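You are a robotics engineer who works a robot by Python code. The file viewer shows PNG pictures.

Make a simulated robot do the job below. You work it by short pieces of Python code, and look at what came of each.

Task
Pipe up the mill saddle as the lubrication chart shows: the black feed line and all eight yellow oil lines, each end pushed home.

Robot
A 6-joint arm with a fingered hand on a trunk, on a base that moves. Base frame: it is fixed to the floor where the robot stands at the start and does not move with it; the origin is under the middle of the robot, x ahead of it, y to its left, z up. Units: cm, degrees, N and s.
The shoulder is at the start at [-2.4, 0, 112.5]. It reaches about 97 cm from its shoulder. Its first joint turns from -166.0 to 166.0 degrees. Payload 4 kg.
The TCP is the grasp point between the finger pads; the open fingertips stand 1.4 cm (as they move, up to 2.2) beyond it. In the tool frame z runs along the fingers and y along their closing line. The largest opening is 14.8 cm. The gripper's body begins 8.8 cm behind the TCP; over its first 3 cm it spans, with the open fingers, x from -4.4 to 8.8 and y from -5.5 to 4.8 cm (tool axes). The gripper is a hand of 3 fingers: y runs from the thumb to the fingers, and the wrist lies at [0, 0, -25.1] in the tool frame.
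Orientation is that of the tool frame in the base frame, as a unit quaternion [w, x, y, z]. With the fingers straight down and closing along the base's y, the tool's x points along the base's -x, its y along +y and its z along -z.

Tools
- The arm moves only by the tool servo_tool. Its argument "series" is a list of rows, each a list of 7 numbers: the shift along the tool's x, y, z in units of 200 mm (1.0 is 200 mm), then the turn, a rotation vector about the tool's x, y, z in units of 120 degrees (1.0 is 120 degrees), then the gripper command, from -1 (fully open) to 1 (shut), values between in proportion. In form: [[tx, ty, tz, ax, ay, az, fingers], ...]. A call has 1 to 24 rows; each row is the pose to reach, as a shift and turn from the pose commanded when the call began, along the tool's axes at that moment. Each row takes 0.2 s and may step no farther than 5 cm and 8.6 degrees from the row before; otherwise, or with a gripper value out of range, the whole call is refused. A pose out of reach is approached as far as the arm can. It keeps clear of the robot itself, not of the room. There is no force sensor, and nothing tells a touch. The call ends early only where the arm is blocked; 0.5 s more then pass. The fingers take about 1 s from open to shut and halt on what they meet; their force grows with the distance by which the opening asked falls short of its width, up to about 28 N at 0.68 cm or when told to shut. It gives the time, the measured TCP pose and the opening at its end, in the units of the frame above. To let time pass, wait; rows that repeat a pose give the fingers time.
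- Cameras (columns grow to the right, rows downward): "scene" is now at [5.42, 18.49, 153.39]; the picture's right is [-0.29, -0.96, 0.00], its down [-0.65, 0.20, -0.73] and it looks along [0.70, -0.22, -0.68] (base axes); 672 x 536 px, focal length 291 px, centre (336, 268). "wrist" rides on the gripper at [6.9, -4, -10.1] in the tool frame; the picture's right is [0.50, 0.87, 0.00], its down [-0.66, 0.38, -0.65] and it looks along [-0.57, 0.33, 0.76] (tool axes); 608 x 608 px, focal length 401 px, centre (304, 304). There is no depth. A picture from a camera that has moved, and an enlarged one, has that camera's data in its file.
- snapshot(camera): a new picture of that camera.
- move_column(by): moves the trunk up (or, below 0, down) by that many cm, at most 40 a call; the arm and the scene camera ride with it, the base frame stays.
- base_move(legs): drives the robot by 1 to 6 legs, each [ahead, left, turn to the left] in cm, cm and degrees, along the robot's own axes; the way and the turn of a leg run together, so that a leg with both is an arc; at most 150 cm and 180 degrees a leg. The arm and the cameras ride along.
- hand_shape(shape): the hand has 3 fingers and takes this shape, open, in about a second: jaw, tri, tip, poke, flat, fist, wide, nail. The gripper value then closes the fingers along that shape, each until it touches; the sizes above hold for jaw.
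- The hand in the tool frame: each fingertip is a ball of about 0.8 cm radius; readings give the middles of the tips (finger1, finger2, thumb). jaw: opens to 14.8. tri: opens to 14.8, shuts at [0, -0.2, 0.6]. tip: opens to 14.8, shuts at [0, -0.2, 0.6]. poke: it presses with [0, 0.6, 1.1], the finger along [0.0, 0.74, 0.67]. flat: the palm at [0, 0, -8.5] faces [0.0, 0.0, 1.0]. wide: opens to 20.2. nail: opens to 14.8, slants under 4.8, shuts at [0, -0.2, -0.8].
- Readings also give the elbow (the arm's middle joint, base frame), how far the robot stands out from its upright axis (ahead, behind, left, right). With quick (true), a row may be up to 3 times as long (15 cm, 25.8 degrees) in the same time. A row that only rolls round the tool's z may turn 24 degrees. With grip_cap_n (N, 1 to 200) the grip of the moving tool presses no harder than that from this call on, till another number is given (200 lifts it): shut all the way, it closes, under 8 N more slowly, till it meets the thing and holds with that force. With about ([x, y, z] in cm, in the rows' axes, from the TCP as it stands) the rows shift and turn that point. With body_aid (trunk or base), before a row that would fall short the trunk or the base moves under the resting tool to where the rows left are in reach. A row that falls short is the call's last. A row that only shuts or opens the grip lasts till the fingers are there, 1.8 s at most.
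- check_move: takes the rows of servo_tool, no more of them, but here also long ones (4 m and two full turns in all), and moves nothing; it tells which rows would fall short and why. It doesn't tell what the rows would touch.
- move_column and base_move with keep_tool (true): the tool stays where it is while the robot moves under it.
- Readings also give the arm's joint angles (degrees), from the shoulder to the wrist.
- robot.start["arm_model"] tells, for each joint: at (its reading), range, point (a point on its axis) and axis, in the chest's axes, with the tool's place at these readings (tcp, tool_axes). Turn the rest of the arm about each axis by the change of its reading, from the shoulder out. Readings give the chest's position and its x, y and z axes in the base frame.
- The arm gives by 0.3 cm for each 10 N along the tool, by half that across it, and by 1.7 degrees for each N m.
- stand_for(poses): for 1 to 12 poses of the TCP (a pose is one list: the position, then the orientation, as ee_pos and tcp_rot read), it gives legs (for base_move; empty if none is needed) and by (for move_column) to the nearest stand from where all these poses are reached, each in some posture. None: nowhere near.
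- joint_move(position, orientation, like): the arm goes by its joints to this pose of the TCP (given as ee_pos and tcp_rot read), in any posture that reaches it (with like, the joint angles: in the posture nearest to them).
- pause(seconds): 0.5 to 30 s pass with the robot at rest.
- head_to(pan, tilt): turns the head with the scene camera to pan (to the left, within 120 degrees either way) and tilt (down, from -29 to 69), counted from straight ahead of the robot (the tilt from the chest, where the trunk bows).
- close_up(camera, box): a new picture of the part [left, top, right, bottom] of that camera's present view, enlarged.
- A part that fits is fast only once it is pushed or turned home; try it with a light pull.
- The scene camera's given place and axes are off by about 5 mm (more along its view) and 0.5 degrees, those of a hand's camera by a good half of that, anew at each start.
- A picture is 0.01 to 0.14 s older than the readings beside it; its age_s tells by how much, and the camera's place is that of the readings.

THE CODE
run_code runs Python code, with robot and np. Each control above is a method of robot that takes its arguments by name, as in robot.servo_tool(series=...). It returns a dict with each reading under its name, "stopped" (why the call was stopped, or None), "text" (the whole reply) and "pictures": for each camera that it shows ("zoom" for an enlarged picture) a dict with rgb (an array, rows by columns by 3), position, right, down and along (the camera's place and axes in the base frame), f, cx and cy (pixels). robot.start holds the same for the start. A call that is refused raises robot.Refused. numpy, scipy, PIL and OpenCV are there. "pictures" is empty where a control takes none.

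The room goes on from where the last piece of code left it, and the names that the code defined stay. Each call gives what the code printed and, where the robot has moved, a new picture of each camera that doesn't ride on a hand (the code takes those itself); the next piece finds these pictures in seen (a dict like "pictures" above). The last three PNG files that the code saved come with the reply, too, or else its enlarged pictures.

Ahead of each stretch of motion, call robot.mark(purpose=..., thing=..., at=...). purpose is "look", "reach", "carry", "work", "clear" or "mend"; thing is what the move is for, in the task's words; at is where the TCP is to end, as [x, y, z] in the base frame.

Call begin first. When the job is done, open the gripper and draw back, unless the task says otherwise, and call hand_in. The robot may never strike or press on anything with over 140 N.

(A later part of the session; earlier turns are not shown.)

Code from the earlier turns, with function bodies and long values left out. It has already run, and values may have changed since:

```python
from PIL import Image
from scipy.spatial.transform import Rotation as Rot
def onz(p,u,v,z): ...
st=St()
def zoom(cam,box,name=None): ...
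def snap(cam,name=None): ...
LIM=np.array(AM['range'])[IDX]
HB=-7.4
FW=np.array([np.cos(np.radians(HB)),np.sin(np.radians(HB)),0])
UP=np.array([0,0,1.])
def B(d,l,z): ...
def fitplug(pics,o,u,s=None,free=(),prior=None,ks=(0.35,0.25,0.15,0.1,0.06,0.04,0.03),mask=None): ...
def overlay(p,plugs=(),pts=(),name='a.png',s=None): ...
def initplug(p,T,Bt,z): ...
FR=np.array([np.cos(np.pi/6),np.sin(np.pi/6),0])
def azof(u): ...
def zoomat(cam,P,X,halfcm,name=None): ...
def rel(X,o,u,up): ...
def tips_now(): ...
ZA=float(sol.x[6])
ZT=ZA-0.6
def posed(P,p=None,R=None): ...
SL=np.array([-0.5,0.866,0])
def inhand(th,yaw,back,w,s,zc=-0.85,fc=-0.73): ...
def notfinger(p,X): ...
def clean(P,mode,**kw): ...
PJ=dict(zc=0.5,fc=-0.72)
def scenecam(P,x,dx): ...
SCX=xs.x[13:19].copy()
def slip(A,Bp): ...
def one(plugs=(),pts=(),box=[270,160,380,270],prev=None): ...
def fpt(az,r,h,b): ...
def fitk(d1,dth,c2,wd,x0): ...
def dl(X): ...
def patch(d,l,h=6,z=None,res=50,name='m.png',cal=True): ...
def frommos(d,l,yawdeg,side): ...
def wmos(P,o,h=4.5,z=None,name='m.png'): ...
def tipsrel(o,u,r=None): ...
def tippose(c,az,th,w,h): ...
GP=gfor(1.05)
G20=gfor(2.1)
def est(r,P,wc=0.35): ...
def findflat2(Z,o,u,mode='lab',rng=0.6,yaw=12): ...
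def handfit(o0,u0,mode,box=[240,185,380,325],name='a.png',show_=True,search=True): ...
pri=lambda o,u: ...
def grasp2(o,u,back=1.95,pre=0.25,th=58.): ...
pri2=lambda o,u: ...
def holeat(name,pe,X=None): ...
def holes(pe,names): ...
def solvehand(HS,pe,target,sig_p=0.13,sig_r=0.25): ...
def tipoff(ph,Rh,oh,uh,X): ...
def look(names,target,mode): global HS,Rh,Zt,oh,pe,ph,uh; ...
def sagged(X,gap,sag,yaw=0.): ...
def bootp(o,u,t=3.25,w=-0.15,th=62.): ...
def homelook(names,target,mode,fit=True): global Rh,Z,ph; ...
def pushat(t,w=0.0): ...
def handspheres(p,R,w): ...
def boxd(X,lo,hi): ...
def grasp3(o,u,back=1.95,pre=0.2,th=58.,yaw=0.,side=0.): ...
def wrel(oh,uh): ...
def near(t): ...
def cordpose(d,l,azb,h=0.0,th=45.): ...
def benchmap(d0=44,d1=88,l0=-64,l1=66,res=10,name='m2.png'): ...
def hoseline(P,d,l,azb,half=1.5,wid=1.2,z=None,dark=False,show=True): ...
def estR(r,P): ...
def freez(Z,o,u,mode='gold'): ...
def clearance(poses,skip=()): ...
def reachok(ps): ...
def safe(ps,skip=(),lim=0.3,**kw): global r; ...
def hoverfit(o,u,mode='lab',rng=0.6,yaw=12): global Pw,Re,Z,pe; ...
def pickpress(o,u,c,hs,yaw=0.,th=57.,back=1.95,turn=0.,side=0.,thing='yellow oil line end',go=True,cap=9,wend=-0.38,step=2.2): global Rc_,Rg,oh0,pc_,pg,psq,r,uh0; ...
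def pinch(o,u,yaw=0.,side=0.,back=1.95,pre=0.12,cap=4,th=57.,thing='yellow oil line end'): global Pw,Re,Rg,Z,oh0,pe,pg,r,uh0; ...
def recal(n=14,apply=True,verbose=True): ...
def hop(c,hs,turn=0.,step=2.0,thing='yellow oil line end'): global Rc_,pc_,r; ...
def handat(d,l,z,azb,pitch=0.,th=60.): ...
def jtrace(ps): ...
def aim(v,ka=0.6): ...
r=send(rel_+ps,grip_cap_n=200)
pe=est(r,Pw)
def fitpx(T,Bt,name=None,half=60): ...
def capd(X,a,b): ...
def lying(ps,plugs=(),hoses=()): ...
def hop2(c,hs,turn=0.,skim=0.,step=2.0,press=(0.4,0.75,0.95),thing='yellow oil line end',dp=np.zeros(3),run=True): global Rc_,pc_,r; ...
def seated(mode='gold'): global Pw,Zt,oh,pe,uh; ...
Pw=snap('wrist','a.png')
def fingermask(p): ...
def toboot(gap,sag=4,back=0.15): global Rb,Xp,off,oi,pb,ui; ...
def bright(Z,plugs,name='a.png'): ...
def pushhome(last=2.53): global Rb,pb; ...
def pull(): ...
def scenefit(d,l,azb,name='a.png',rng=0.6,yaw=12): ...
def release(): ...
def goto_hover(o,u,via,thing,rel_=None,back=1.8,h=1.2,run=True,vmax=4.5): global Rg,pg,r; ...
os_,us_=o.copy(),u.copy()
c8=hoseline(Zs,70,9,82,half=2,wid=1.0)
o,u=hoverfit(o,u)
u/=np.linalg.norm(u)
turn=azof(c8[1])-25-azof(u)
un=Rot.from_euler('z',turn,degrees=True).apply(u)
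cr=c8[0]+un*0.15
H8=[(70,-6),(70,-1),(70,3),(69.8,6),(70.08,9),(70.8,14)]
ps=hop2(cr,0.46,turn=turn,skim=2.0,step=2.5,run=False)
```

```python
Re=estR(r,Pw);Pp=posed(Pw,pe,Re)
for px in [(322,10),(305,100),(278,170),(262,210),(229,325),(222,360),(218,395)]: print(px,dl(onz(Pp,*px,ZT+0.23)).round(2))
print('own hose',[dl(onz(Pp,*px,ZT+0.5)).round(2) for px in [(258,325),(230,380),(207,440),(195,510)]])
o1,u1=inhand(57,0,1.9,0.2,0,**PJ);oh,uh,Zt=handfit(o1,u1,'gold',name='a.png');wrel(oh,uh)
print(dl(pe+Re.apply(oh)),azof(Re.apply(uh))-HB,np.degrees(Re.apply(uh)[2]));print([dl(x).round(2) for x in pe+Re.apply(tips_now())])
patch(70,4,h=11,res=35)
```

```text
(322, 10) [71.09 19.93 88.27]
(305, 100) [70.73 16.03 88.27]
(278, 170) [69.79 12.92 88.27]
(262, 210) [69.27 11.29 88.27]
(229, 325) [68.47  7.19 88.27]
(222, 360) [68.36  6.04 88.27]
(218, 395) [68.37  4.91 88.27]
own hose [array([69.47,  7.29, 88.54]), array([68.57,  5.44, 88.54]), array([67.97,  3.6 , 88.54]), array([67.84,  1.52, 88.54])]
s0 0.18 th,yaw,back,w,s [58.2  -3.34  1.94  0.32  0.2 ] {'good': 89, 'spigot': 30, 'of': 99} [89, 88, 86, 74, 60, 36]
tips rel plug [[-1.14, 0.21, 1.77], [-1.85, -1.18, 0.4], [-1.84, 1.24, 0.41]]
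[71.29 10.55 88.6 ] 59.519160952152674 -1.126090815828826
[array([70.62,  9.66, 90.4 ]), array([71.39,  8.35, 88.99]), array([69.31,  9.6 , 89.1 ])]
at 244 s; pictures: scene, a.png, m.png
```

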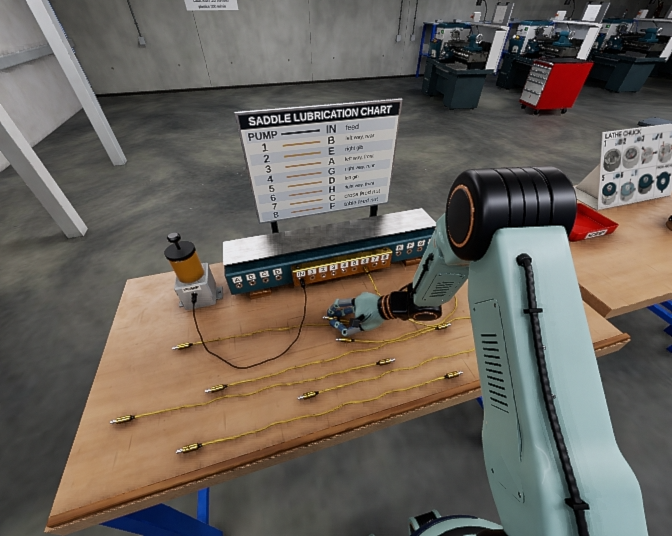

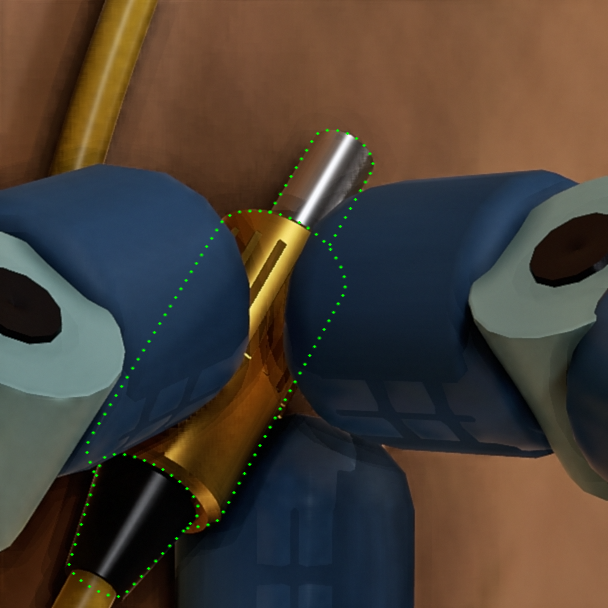

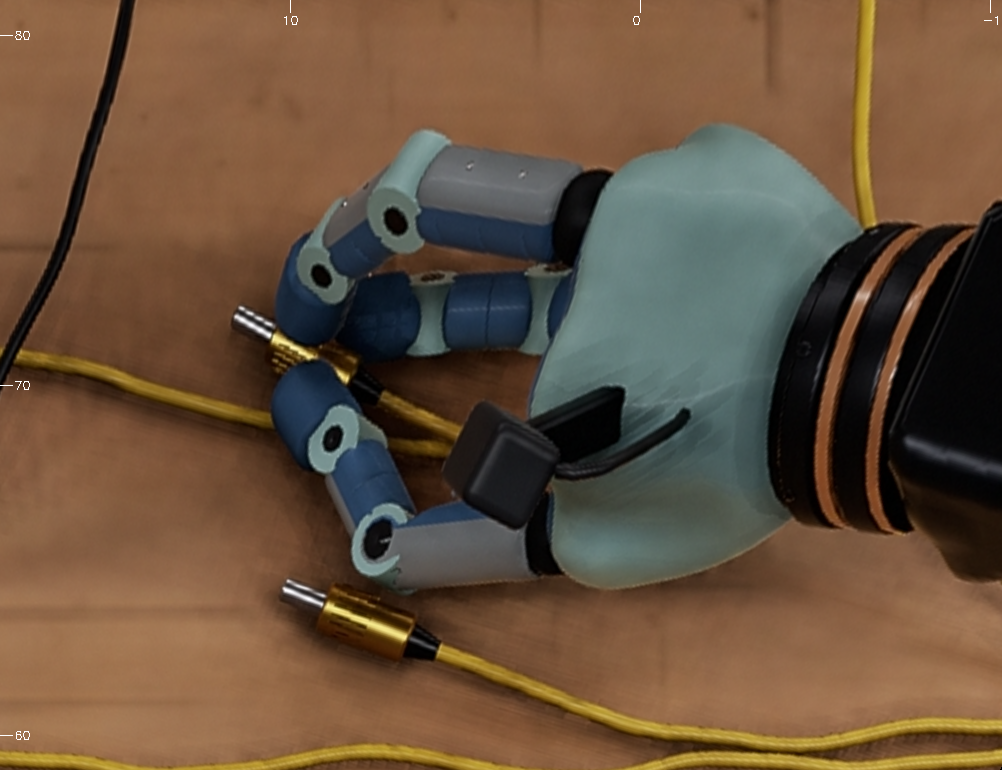

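```python
zoom('wrist',[130,300,360,530],'a.png');print(LIM)
```

```text
[[-164.  164.]
 [ -84.  118.]
 [   2.  147.]
 [-164.  164.]
 [-115.  115.]
 [-172.  172.]]
at 244 s; pictures: a.png
```

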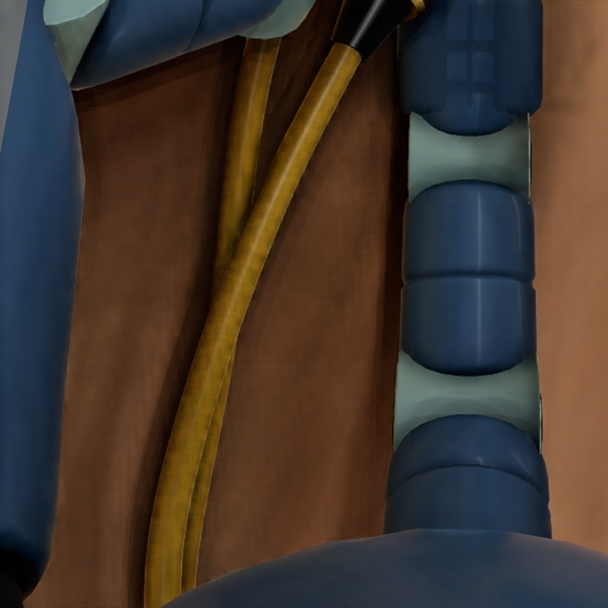

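```python
t=tips_now();s0=float((t[1]+t[2])/2@SL);dp=st.R.apply(SL*s0)+(pe-st.p)*[0.5,0.5,0];dp[2]=0;print(s0,dp)
p0,R0=st.p.copy(),st.R;loc=-0.72*FR+[0,0,0.52];a0=p0+R0.apply(loc)
c=B(68.85,9.45,0)-dp;R1=Rot.from_euler('z',-3,degrees=True)*R0
def at(xy,z,R): return (np.array([xy[0],xy[1],z])-R.apply(loc),R,GP)
ps=[at(a0,ZT+1.2,R0),at(a0*0.8+c*0.2,ZT+1.75,R0),at(c,ZT+1.75,R1),at(c,ZT+1.35,R1),at(c,ZT+0.9,R1),at(c,ZT+0.62,R1)]
robot.mark(purpose='mend',thing='yellow oil line 4-G, first end (seat it deeper in the fingers)',at=ps[-1][0].tolist());safe(ps)
def seated(mode='gold'):
    global oh,uh,Zt,Pw,pe
    Pw=snap('wrist');pe=est(r,Pw,0.0);print('lag',(pe-st.p).round(2));best=None
    import io,contextlib
    for w in(-0.3,0.2):
        o1,u1=inhand(59,0,2.0,w,0,**PJ);f=io.StringIO()
        with contextlib.redirect_stdout(f): res=handfit(o1,u1,mode,name=None)
        g=int(f.getvalue().split("'good': ")[1].split(',')[0])
        if best is None or g>best[0]: best=(g,res,f.getvalue())
    oh,uh,Zt=best[1];print(best[2].strip());a=wrel(oh,uh)
    Image.fromarray(np.hstack([overlay(Zt,[(oh,uh)],name=None),np.asarray(Pw['rgb']).astype(np.uint8)])).save('a.png')
seated()
```

```text
0.18160153737453566 [ 0.12 -0.18  0.  ]
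rows 6 max joint step 5.6 end [ 15.  39. 119. -77. -54.  78.]
clear {}
t 246.2 pos [69.38, 0.59, 89.94] w 0.93 tips [[1.05, 0.7, 0.58], [-0.47, 1.14, 0.39], [0.09, -1.14, 0.62]] j [15.4, 38.5, 0.0, 119.2, -77.7, -54.5, 78.0] stop None
  err [ 0.04 -0.06  0.39] [-0.06 -0.09 -0.16]
lag [ 0.03 -0.17  0.46]
s0 0.26 th,yaw,back,w,s [65.86 -9.28  2.27  0.48  0.26] {'good': 81, 'spigot': 15, 'of': 107} [81, 69, 61, 61, 51, 25]
tips rel plug [[-1.36, 0.26, 2.26], [-2.31, -1.3, 0.33], [-1.95, 1.31, 0.33]]
at 247 s; pictures: scene, a.png
```

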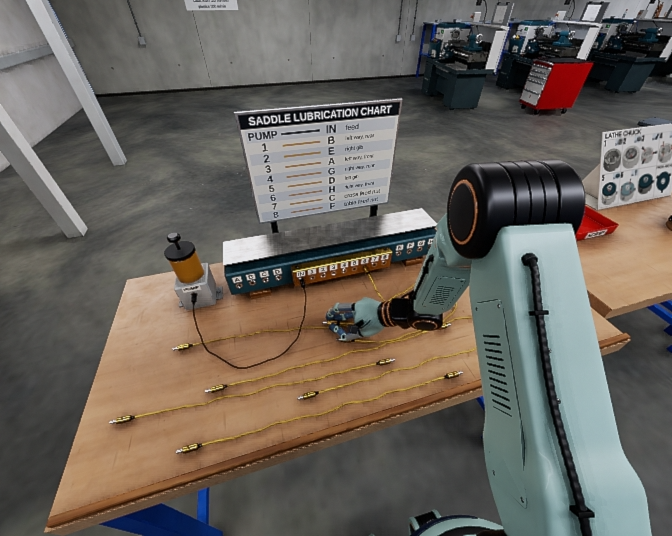

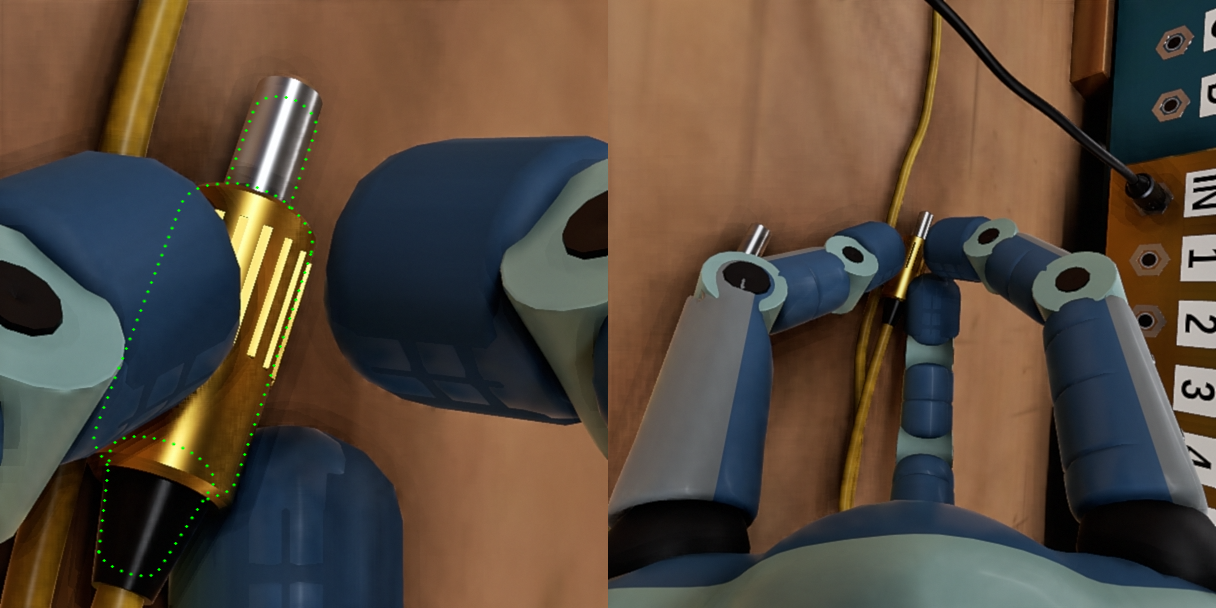

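```python
Re=estR(r,Pw);Z=posed(zoom('wrist',[240,185,380,325]),pe,Re)
res=[]
for z in (0,0.2,0.4):
    o0,u0=initplug(Z,(292,90),(118,585),ZA+z)
    o1,u1,_,inf=fitplug([clean(Z,'lab')],o0,u0,ks=(0.1,0.06,0.04,0.03,0.02),mask=notfinger);res.append((inf['good'],o1,u1));print(inf,dl(o1).round(2),round(azof(u1)-HB,1),round(np.degrees(u1[2]),1))
g,o1,u1=max(res,key=lambda x:x[0]);overlay(Z,[(o1,u1)],name='a.png')
print(np.round(rel(pe+Re.apply(tips_now()),o1,u1,UP),2).tolist())
Pp=posed(Pw,pe,Re)
for px in [(327,50),(318,130),(297,190),(289,215),(262,310),(254,350),(253,385)]: X=onz(Pp,*px,ZT+0.23);print(px,dl(X).round(2),rel(X,o1,u1,UP).round(2))
patch(69,4,h=11,res=35)
```

```text
len 4.717343300851175
{'n': 183, 'good': 109, 'rms': 0.006916587975168256} [69.58 11.18 88.71] 69.2 -1.9
len 4.628033900979765
{'n': 183, 'good': 109, 'rms': 0.0069199527355587554} [69.58 11.18 88.71] 69.2 -1.9
len 4.538724501108355
{'n': 183, 'good': 93, 'rms': 0.005814293839194268} [69.51 11.15 88.77] 68.7 -2.7
[[-0.87, -0.2, 2.03], [-2.2, -1.4, 0.08], [-1.51, 1.12, 0.3]]
(327, 50) [70.93 19.09 88.27] [[ 7.89  1.55 -0.16]]
(318, 130) [70.75 15.71 88.27] [[ 4.66  0.52 -0.27]]
(297, 190) [69.81 13.   88.27] [[ 1.8   0.43 -0.37]]
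(289, 215) [69.49 11.96 88.27] [[ 0.71  0.36 -0.41]]
(262, 310) [68.51  8.3  88.27] [[-3.06 -0.02 -0.53]]
(254, 350) [68.28  6.86 88.27] [[-4.48 -0.32 -0.58]]
(253, 385) [68.35  5.62 88.27] [[-5.61 -0.83 -0.62]]
at 247 s; pictures: scene, a.png, m.png
```

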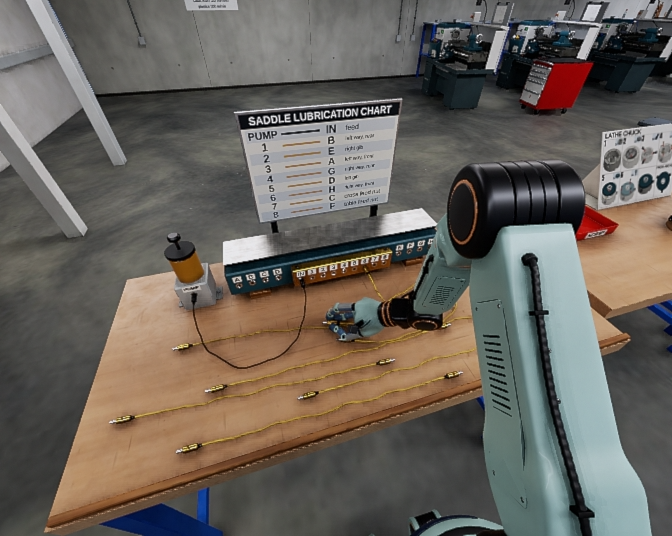

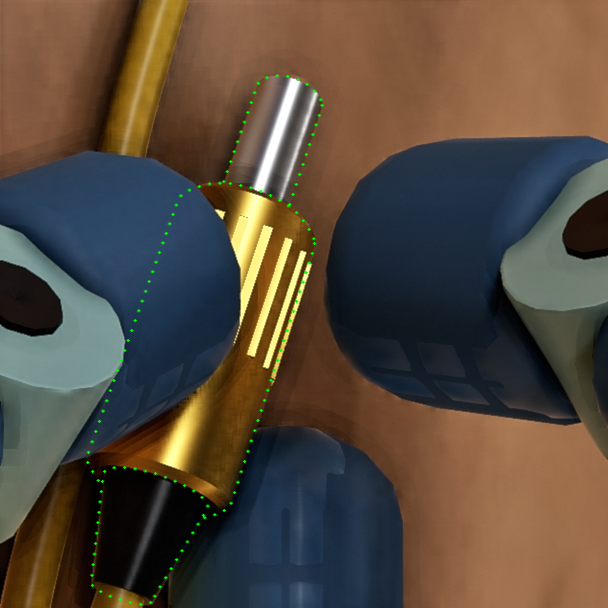

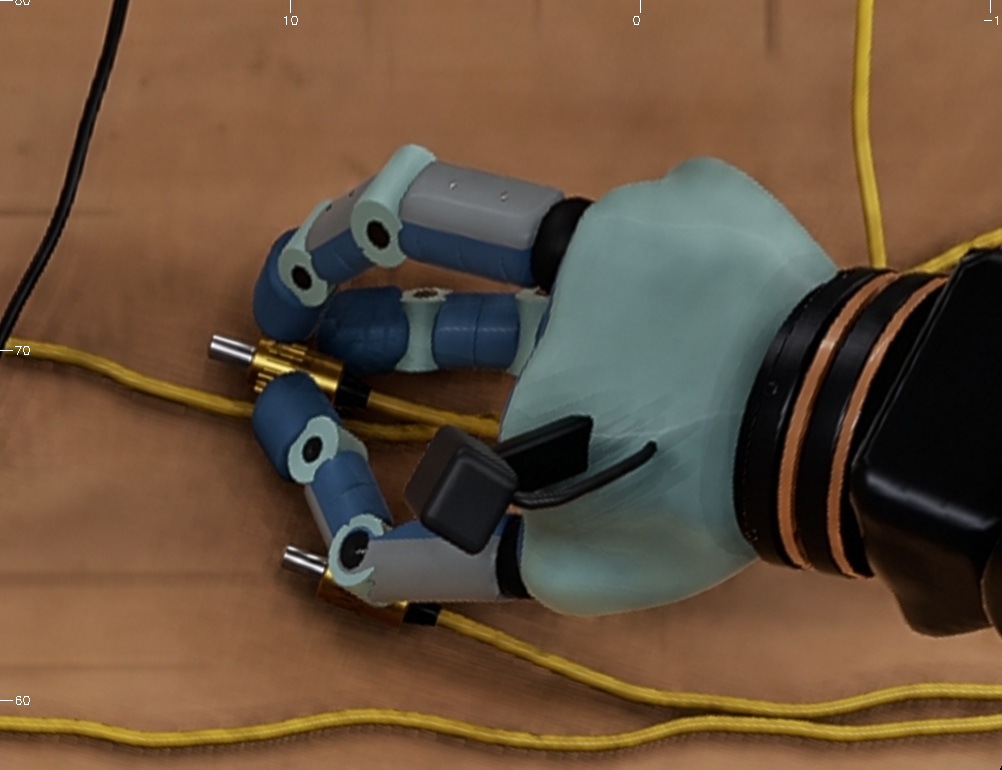

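```python
LOC=-0.72*FR+np.array([0,0,0.52])
def at(xy,z,R,g=None): return (np.array([xy[0],xy[1],z])-R.apply(LOC),R,GP if g is None else g)
def rz(a,R): return Rot.from_euler('z',a,degrees=True)*R
R0=st.R;a0=st.p+R0.apply(LOC);c=B(73.0,10.0,0)
ps=[at(a0,ZT+1.1,R0),at(a0,ZT+1.4,rz(3,R0))]+[at(a0*(1-f)+c*f,ZT+1.38,rz(3+29*f,R0)) for f in (0.22,0.5,0.78,1)]+[at(c,ZT+1.0,rz(32,R0)),at(c,ZT+0.68,rz(32,R0))]
robot.mark(purpose='mend',thing='yellow oil line 4-G, first end (slide it clear of the other hose)',at=ps[-1][0].tolist());safe(ps)
seated();patch(70,6,h=11,res=35)
```

```text
rows 8 max joint step 10.3 end [  15.   52.   84. -116.  -71.   98.]
clear {}
t 248.9 pos [73.63, 0.27, 89.6] w 1.05 tips [[1.05, 0.7, 0.58], [-1.1, 0.89, 0.65], [0.09, -1.14, 0.62]] j [15.2, 51.5, 0.0, 84.1, -116.8, -71.0, 98.4] stop None
  err [-0.04 -0.2  -0.01] [-0.18 -0.08  0.3 ]
lag [ 0.03 -0.29  0.12]
s0 0.15 th,yaw,back,w,s [58.32  0.77  1.98  0.24  0.15] {'good': 94, 'spigot': 20, 'of': 105} [94, 85, 74, 66, 59, 52]
tips rel plug [[-0.87, 0.06, 1.93], [-1.78, -1.17, 0.29], [-1.9, 1.16, 0.31]]
at 249 s; pictures: scene, a.png, m.png
```

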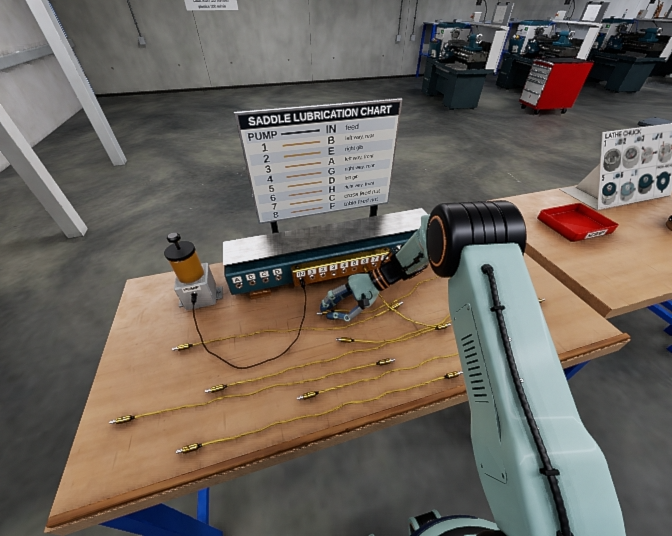

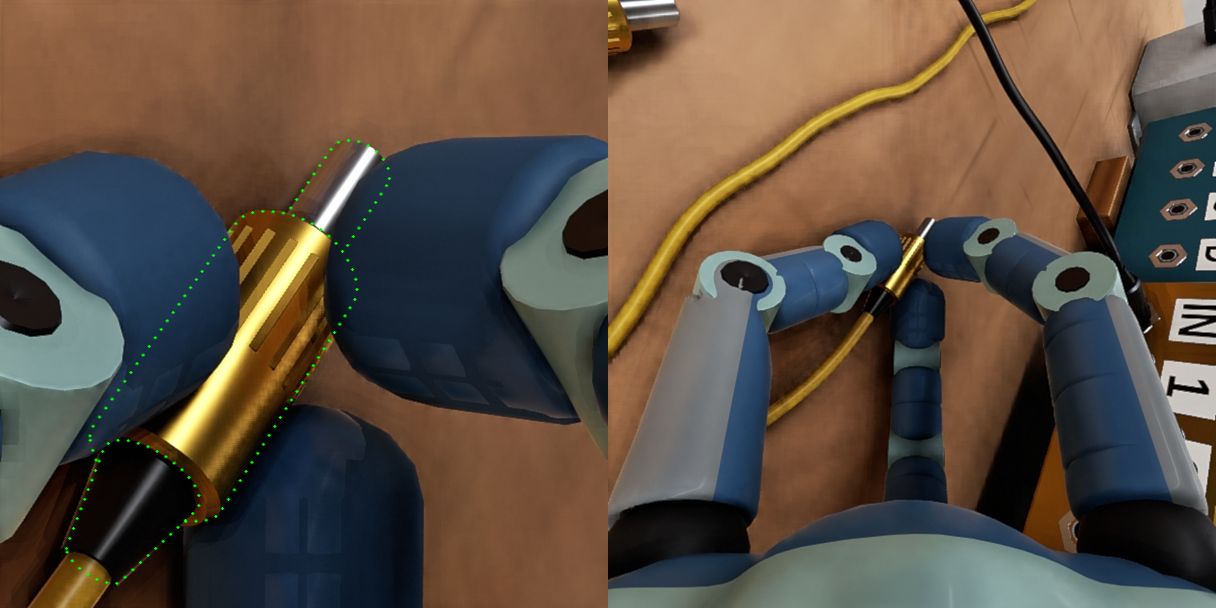

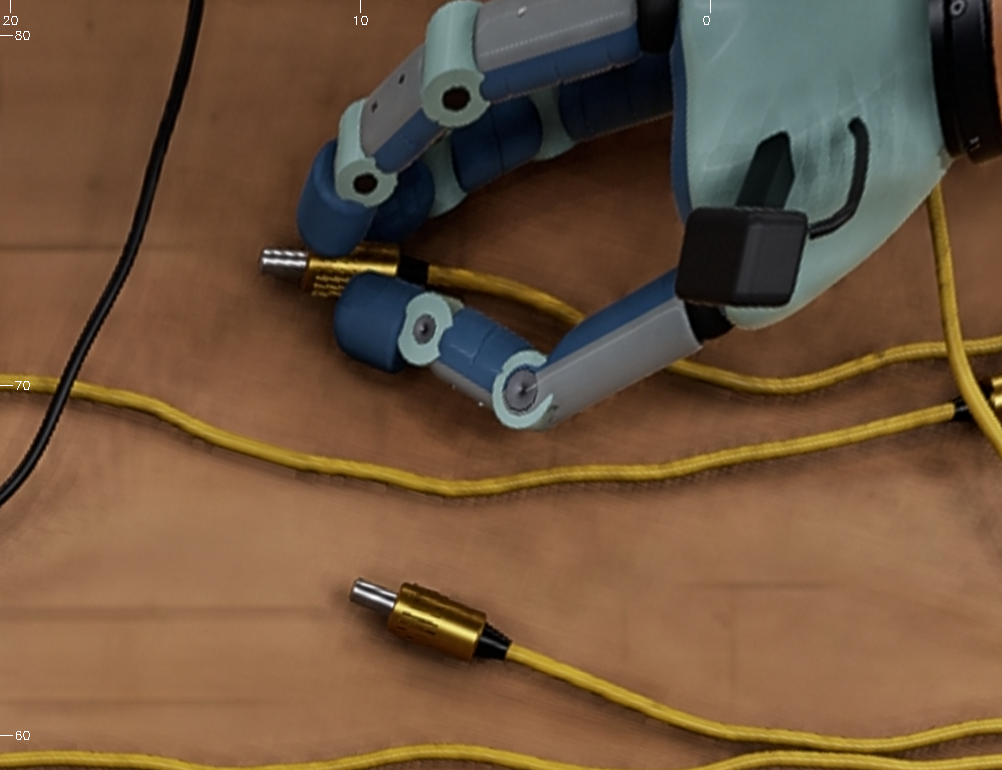

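```python
recal();Re=estR(r,Pw);pe=est(r,Pw,0.0);Pp=posed(Pw,pe,Re);print(pe-st.p)
cw=hoseline(Pp,68.1,13,72,half=1.6,wid=1.2)
Zs=scenecam(zoomat('scene',snap('scene'),B(68,12,ZT),9,None),SCX,0);cs=hoseline(Zs,68.1,13,72,half=1.6,wid=1.2)
print(dl(pe+Re.apply(oh)));o2,u2,_=scenefit(73.2,11.6,86,name='b.png')
```

```text
recal n 14 dp [-0.   -0.01 -0.  ] dr [ 0.1  -0.04  0.05] rms 0.024 tips [[1.11, 0.72, 0.64], [-1.1, 0.9, 0.64], [0.01, -1.19, 0.55]]
[ 0.03 -0.28  0.12]
hose: n 33 range [-1.6  1.6] off -0.32 slope 1.3 width 0.45 rms 0.017
  at [68.4  12.9  88.27] az 65.9
hose: n 33 range [-1.6  1.6] off -0.18 slope 1.6 width 0.48 rms 0.014
  at [68.27 12.94 88.27] az 66.2
[73.4  11.65 88.57]
good [43, 38, 37, 25, 25, 25, 23, 21, 18] score 0.346
[73.26 11.62 88.64] az bench 86.3
at 249 s; pictures: scene, b.png
```

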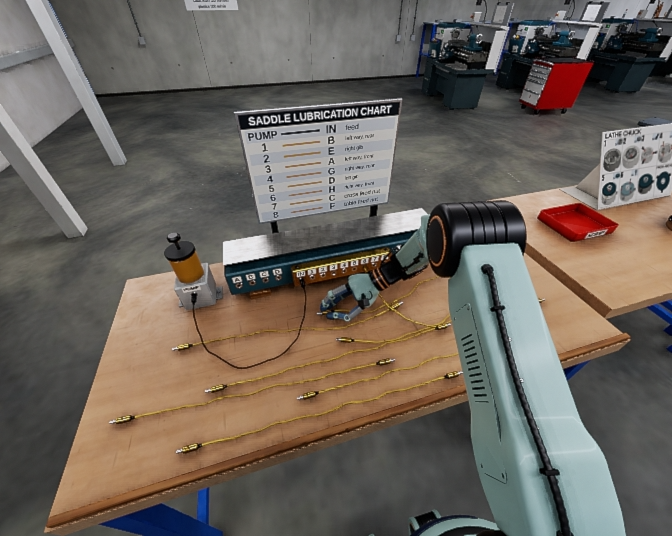

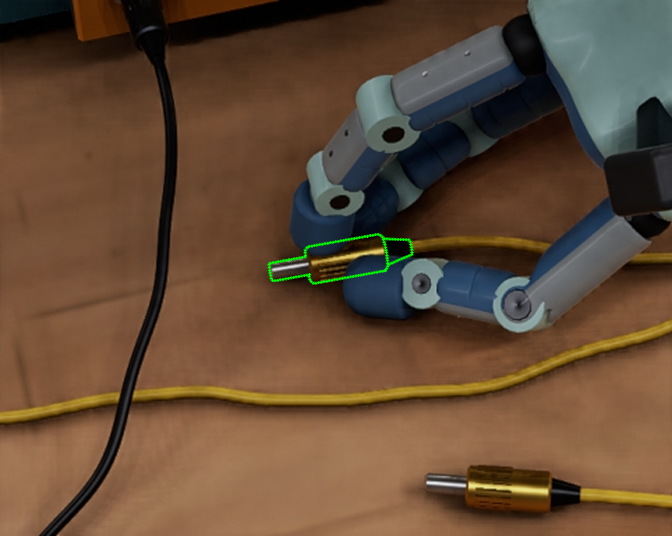

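```python
def hop3(c,hs,turn=0.,skim=0.,step=2.6,thing='',run=True,ahead=0.1,top=None):
    """put the pinched point of the held plug (oh,uh at true pose pe,Re) over c"""
    t=tips_now();uw=Re.apply(uh);pin=oh+uh*(((t[1]+t[2])/2-oh)@uh);a0=st.p+st.R.apply(pin);R0=st.R
    lag=(pe-st.p)*0.5;lag[2]=0;D=c+Rot.from_euler('z',turn,degrees=True).apply(uw)*ahead-lag-a0;D[2]=0;L=np.linalg.norm(D)
    z0=(st.p+R0.apply(LOC))[2]-ZT;top=top or hs+1.35;end=hs+0.15;rows=[]
    if skim>0:
        n=int(np.ceil(skim/step));rows+=[(skim*(k+1)/n*(0.8 if k<n-1 else 1),z0+0.2) for k in range(n)]
    rows+=[(skim+(0.25 if skim else 0),z0+0.6),(skim+0.8,min(top,z0+1.35))]
    n=max(2,int(np.ceil(max((L-skim-0.8)/step,abs(turn)*(1-(skim+0.8)/L)/6))))
    rows+=[(skim+0.8+(L-skim-0.8)*f,top) for f in np.sin(np.linspace(0,1,n+1)[1:]*np.pi/2)**1.5]
    rows+=[(L,hs+0.85),(L,hs+0.42),(L,end)]
    ps=[]
    for s,z in rows:
        R=rz(turn*s/L,R0);ps.append((a0+D*s/L+UP*(z-z0)-R.apply(pin),R,GP))
    print(np.round(rows,2).tolist())
    if not run: return ps
    robot.mark(purpose='carry',thing=thing+' (seat it deeper in the fingers)',at=ps[-1][0].tolist());safe(ps)
hop3(cw[0],0.46,turn=-4,thing='yellow oil line 4-G, first end');seated()
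```

```text
[[0.0, 1.28], [0.8, 1.81], [3.69, 1.81], [5.66, 1.81], [5.66, 1.31], [5.66, 0.88], [5.66, 0.61]]
rows 7 max joint step 8.6 end [  13.   45.  101. -108.  -64.   90.]
clear {}
t 250.8 pos [69.36, 4.02, 89.85] w 1.03 tips [[1.05, 0.7, 0.58], [-1.11, 0.72, 0.62], [0.09, -1.14, 0.62]] j [13.2, 44.8, 0.0, 100.5, -109.2, -64.0, 90.9] stop None
  err [ 0.04 -0.09  0.31] [-0.55  0.41  0.22]
lag [ 0.08 -0.16  0.31]
s0 0.08 th,yaw,back,w,s [52.87  2.41  1.57  0.33  0.08] {'good': 46, 'spigot': 8, 'of': 52} [46, 45, 41, 38, 36, 36]
tips rel plug [[-0.23, 0.04, 1.87], [-1.32, -1.09, 0.31], [-1.52, 1.06, 0.39]]
at 251 s; pictures: scene, a.png
```

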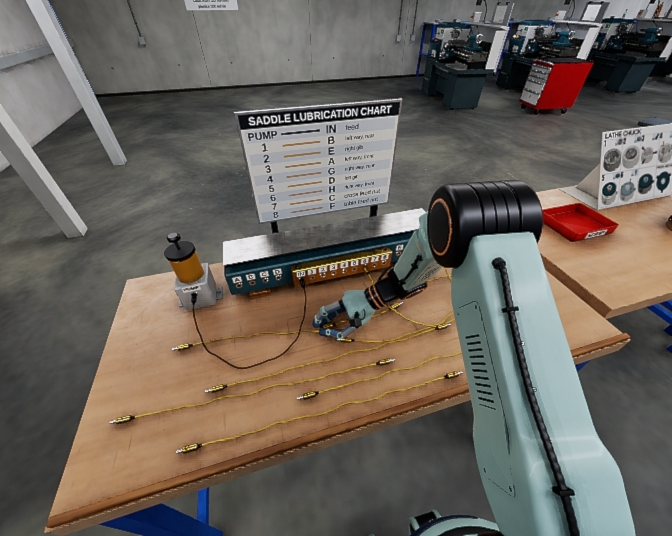

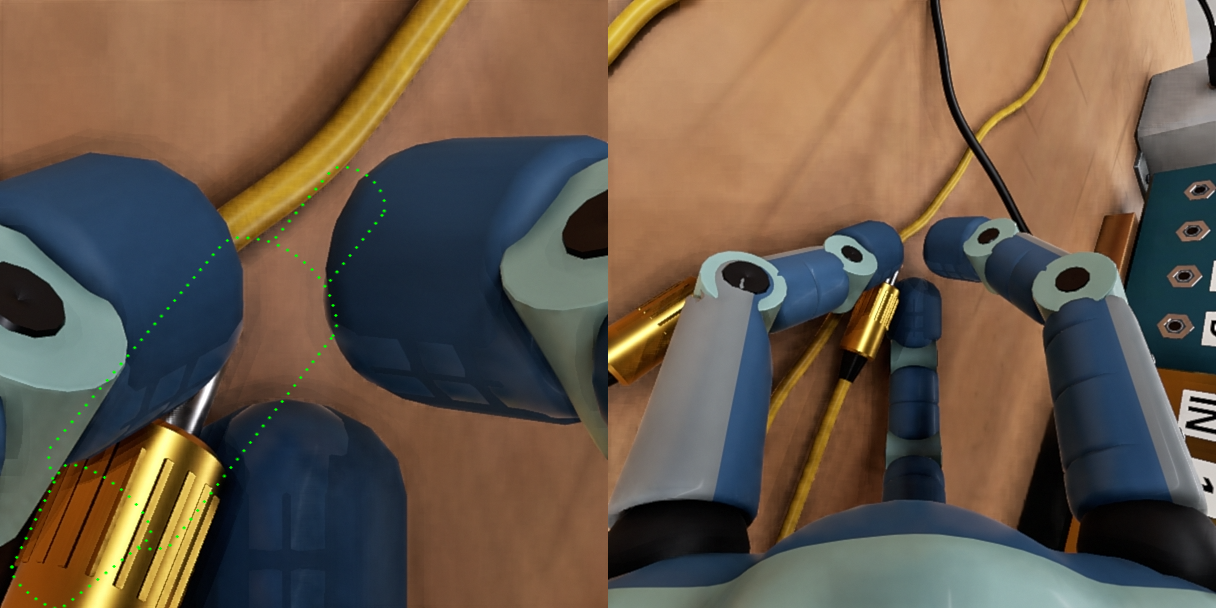

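```python
Re=estR(r,Pw);Z=posed(zoom('wrist',[200,245,350,395]),pe,Re);Pp=posed(Pw,pe,Re)
o0,u0=initplug(Pp,(291,268),(239,380),ZA)
o,u=findflat2(Z,o0,u0,'lab',0.6,12);print(dl(o).round(2),round(azof(u)-HB,1));overlay(Z,[(o,u)],name='a.png')
print(np.round(rel(pe+Re.apply(tips_now()),o,u,UP),2).tolist())
c_=hoseline(Pp,67.3,8,85,half=2.0,wid=0.8)
patch(69,6,h=11,res=35)
```

```text
len 4.406509775816797
good [108, 108, 67, 66, 60, 51, 49, 45, 39] score 0.466
[68.28 12.57 88.64] 95.9
[[1.48, -0.41, 1.96], [0.2, -1.24, 0.36], [0.63, 0.88, 0.37]]
hose: n 21 range [-1.4  2. ] off 0.12 slope 5.3 width 0.39 rms 0.143
  at [67.18  8.01 88.27] az 82.9
at 251 s; pictures: scene, a.png, m.png
```

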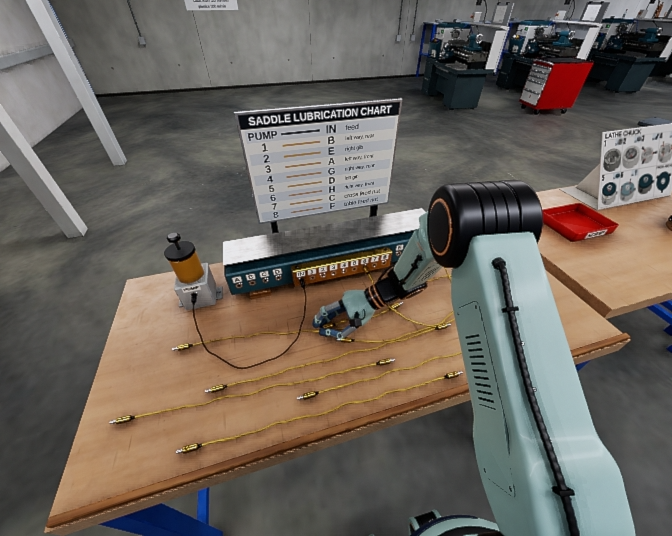

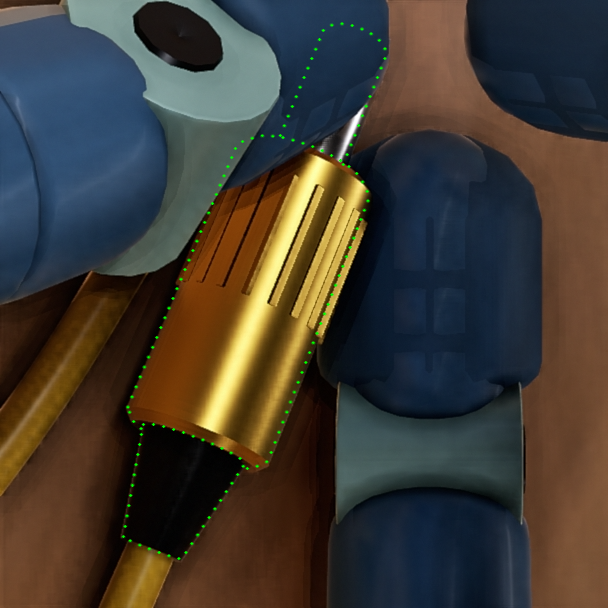

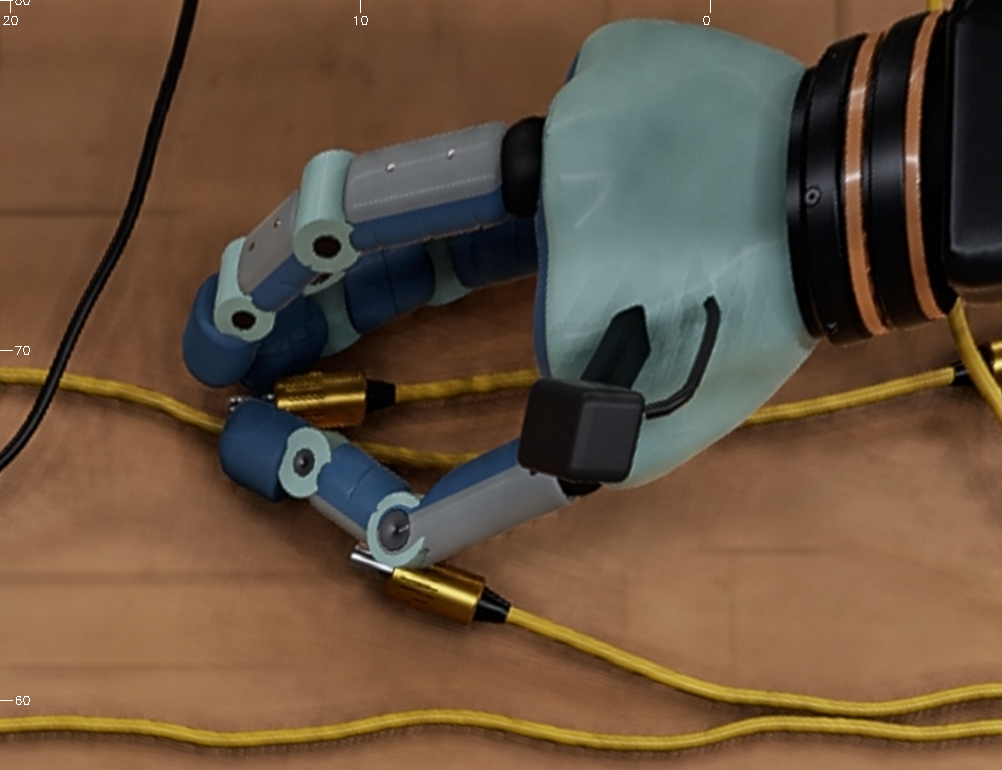

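```python
R0=st.R;a0=st.p+R0.apply(LOC);az0=azof(R0.apply([0,0,1.]))-HB;print(az0)
c1=o-u*1.8;c2=B(72.5,11.2,0)
ps=[at(a0,ZT+1.3,R0),at(a0*0.6+c1*0.4,ZT+1.85,rz(4,R0)),at(c1,ZT+1.8,rz(9,R0)),at(c1,ZT+1.38,rz(10,R0))]
ps+=[at(c1*(1-f)+c2*f,ZT+1.36,rz(10-5*f,R0)) for f in (0.2,0.6,0.9,1)]+[at(c2,ZT+1.5,rz(5,R0),G20)]
robot.mark(purpose='mend',thing='yellow oil line 4-G, first end (slide it clear of the other hose)',at=ps[-1][0].tolist());safe(ps,grip_cap_n=200)
u=Rot.from_euler('z',az0+5,degrees=True).apply(FW);o=c2+u*1.8;o[2]=ZA
o,u=hoverfit(o,u,rng=0.9,yaw=15)
```

```text
81.21013069501704
rows 9 max joint step 5.5 end [  14.   50.   86. -116.  -71.   98.]
clear {}
t 253.3 pos [73.48, 1.56, 90.29] w 2.25 tips [[1.6, 0.95, 0.62], [-1.59, 1.03, 0.6], [0.03, -1.89, 0.62]] j [14.0, 50.3, 0.0, 85.5, -116.5, -70.7, 98.6] stop None
  err [ 0.15 -0.16 -0.14] [ 0.06  0.14 -0.12]
est-cmd [ 0.08 -0.11 -0.02]
good [79, 46, 44, 39, 39, 35, 35, 33, 25] score 0.356
[72.8  12.83 88.64] 75.0 moved [[-0.16 -0.19 -0.  ]]
free z [72.77 12.78 88.69] pitch -1.7 99
at 253 s; pictures: scene, a.png
```

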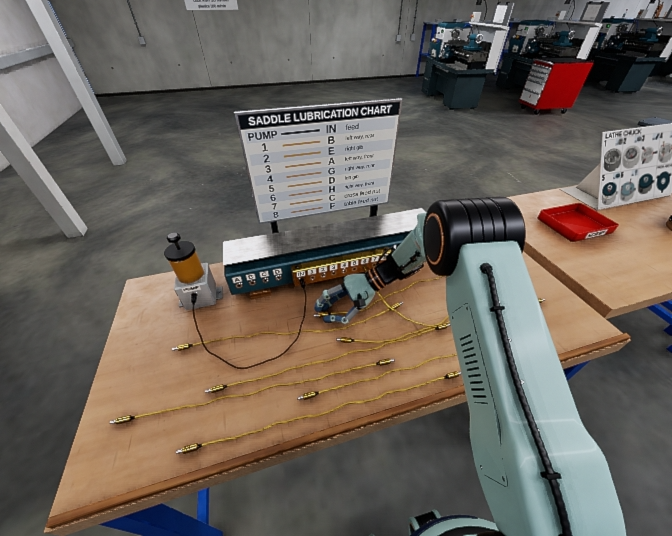

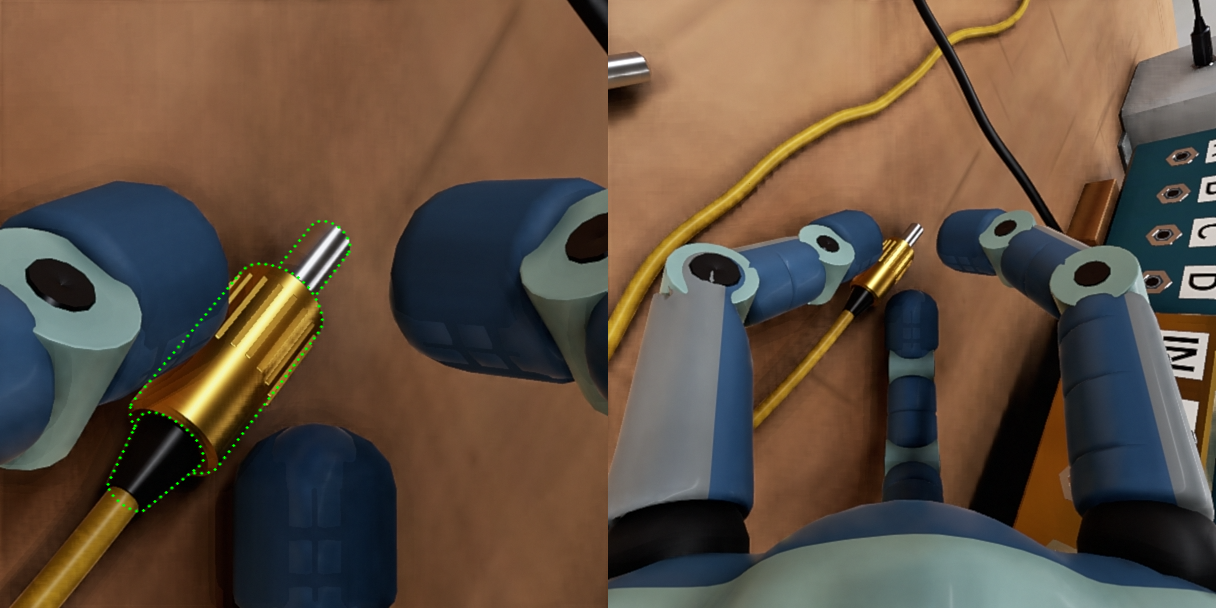

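```python
u[2]=0;u/=np.linalg.norm(u);o[2]=ZA
pinch(o,u,back=1.8,thing='yellow oil line 4-G, first end')
Pp=posed(Pw,pe,Re);cw=hoseline(Pp,68,12.5,72,half=1.6,wid=1.2)
o1,u1=inhand(57,0,1.9,0.2,0,**PJ);oh,uh,Zt=handfit(o1,u1,'gold',name='b.png');wrel(oh,uh);print(r['width'])
```

```text
rows 5 max joint step 4.7 end [  14.   49.   90. -112.  -67.   96.]
clear {}
t 255.0 pos [73.17, 1.62, 89.66] w 1.42 tips [[0.81, 0.5, 0.39], [-1.18, 0.89, 0.53], [-0.02, -1.29, 0.48]] j [14.4, 49.3, 0.0, 89.7, -112.5, -67.4, 96.6] stop None
  err [-0.07  0.04  0.02] [0.12 0.09 0.25]
lag [-0.05 -0.1   0.07] tips [[-1.06, 0.07, 1.62], [-1.81, -1.29, 0.32], [-1.89, 1.18, 0.22]] half 1.24 R1 0.94 swivel 0.2
hose: n 33 range [-1.6  1.6] off 0.34 slope 6.0 width 0.45 rms 0.023
  at [67.68 12.6  88.27] az 70.6
s0 0.15 th,yaw,back,w,s [58.62 -0.17  2.    0.29  0.16] {'good': 80, 'spigot': 13, 'of': 91} [80, 74, 73, 70, 63, 62]
tips rel plug [[-1.2, 0.13, 1.75], [-1.93, -1.23, 0.43], [-2.0, 1.24, 0.32]]
1.42
at 255 s; pictures: scene, a.png, b.png
```

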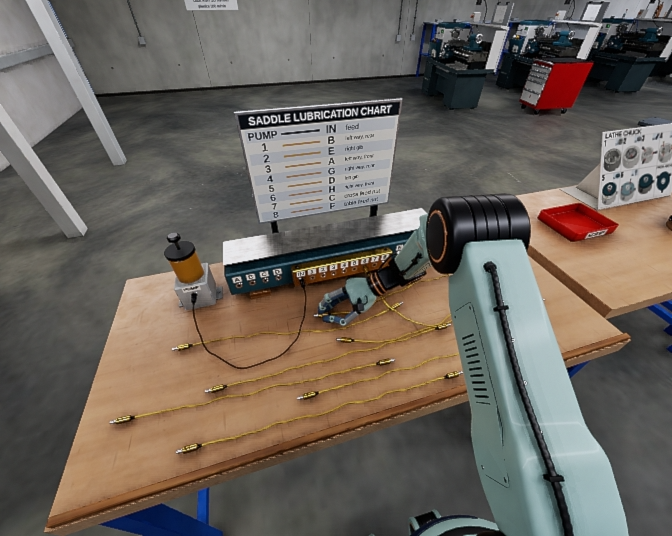

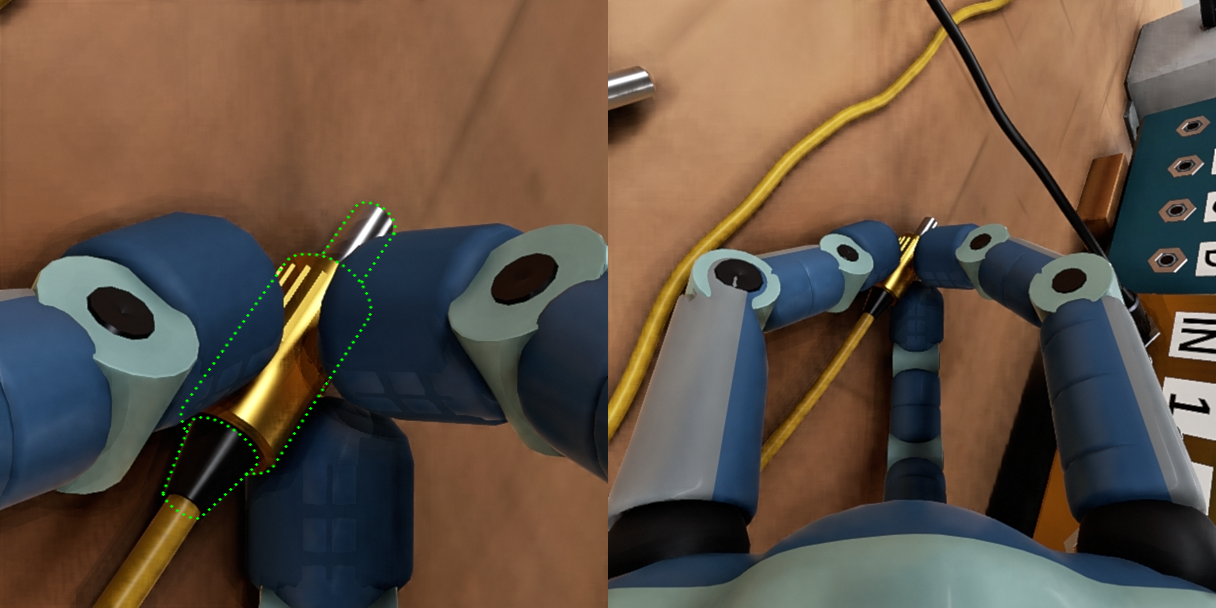

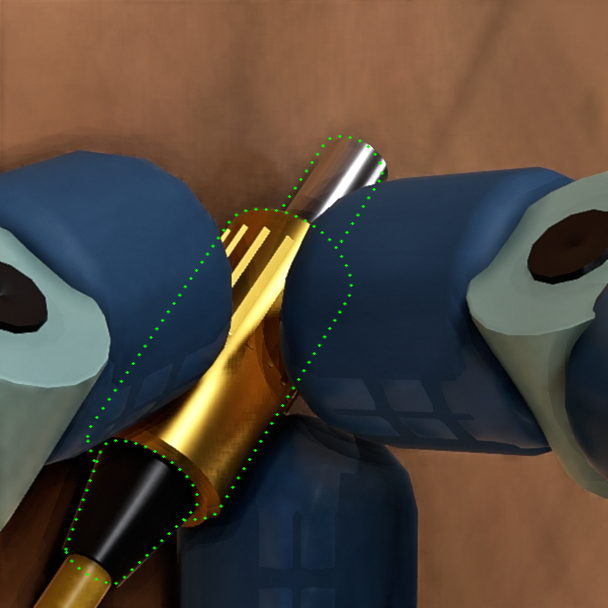

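```python
ps=hop3(cw[0],0.46,turn=7,run=False)
ps=[(st.p-UP*0.13,st.R,GP)]+ps
robot.mark(purpose='carry',thing='yellow oil line 4-G, first end (seat it deeper in the fingers)',at=ps[-1][0].tolist());safe(ps);seated()
```

```text
[[0.0, 1.31], [0.8, 1.81], [3.41, 1.81], [5.19, 1.81], [5.19, 1.31], [5.19, 0.88], [5.19, 0.61]]
rows 8 max joint step 3.2 end [  13.   47.   96. -115.  -68.   91.]
clear {}
t 257.1 pos [68.71, 3.85, 89.71] w 1.42 tips [[0.94, 0.49, 0.36], [-1.06, 1.02, 0.51], [-0.04, -1.23, 0.41]] j [13.3, 46.5, 0.0, 95.8, -116.3, -68.2, 92.4] stop None
  err [ 0.1  -0.05  0.17] [-0.44  0.56  0.19]
lag [ 0.12 -0.15  0.31]
s0 0.18 th,yaw,back,w,s [55.73 -3.49  1.91  0.05  0.18] {'good': 90, 'spigot': 30, 'of': 99} [90, 90, 72, 63, 60, 42]
tips rel plug [[-1.09, 0.13, 1.46], [-1.91, -1.2, 0.23], [-1.83, 1.21, 0.13]]
at 257 s; pictures: scene, a.png
```

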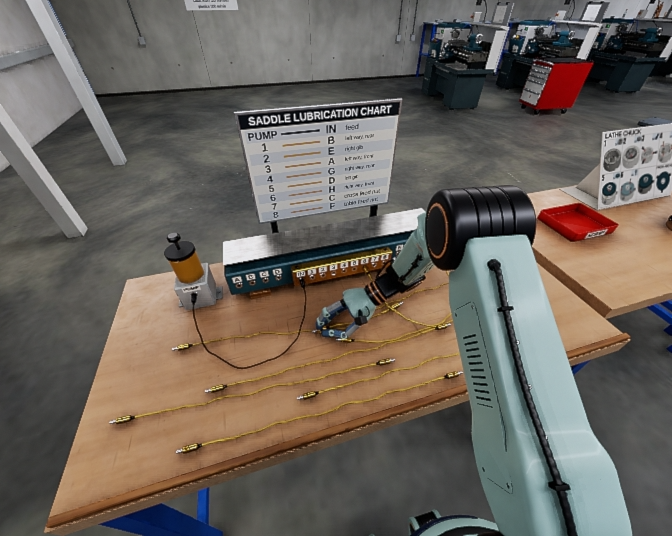

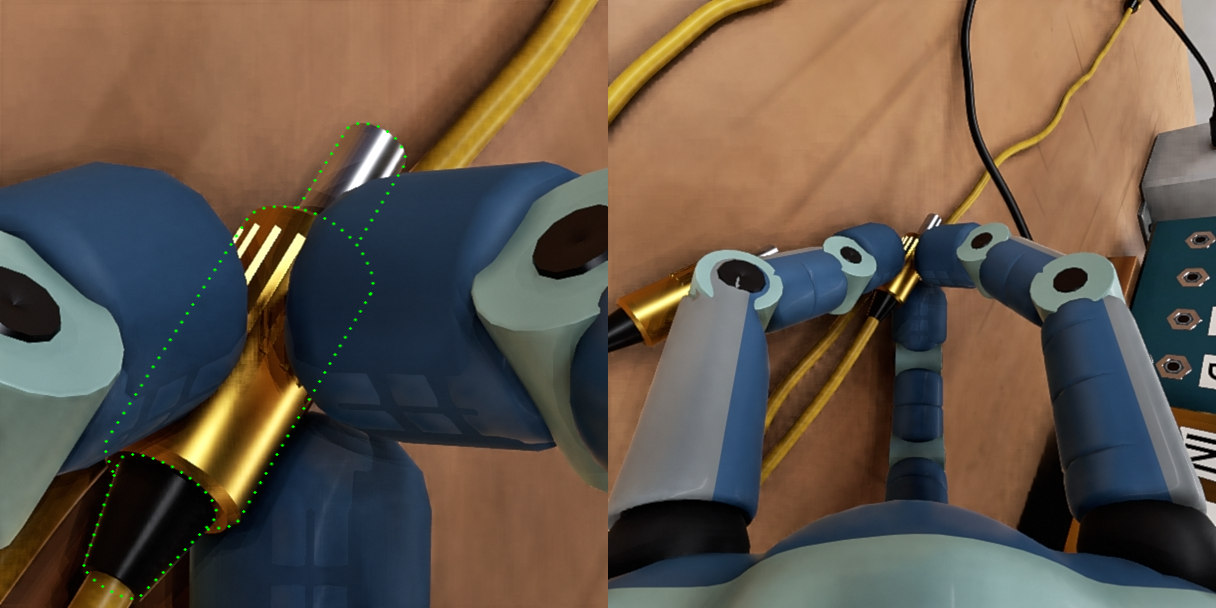

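```python
Re=estR(r,Pw);Z=posed(zoom('wrist',[240,185,380,325]),pe,Re);Pp=posed(Pw,pe,Re)
ow,uw=pe+Re.apply(oh),Re.apply(uh);print(dl(ow).round(2),azof(uw)-HB,np.degrees(uw[2]));print([dl(x).round(2) for x in pe+Re.apply(tips_now())])
for px in [(590,8),(530,85),(455,155),(15,575),(55,535)]: X=onz(Z,*px,ZT+0.23);print(px,dl(X).round(2),rel(X,ow,uw,UP).round(2))
hoseline(Pp,68.5,16,72,half=1.0,wid=0.8);hoseline(Pp,67.1,8.5,82,half=1.0,wid=0.5)
zoom('wrist',[170,270,310,410],'a.png')
Zs=scenecam(zoomat('scene',snap('scene'),B(68,12,ZT),6,'b.png'),SCX,0)
```

```text
[67.78 14.51 88.95] 92.09127618014107 0.8694305914342693
[array([67.77, 13.4 , 90.4 ]), array([69.07, 12.65, 89.1 ]), array([66.65, 12.63, 89.11])]
(590, 8) [69.63 20.21 88.27] [[ 5.61 -2.05 -0.76]]
(530, 85) [69.46 18.75 88.27] [[ 4.16 -1.83 -0.74]]
(455, 155) [69.1  17.27 88.27] [[ 2.7  -1.42 -0.72]]
(15, 575) [67.55 10.74 88.27] [[-3.77  0.37 -0.62]]
(55, 535) [67.65 11.23 88.27] [[-3.29  0.25 -0.63]]
hose not found
hose: n 21 range [-1.  1.] off 0.01 slope -0.3 width 0.33 rms 0.013
  at [67.09  8.5  88.27] az 74.3
at 257 s; pictures: scene, a.png, b.png
```

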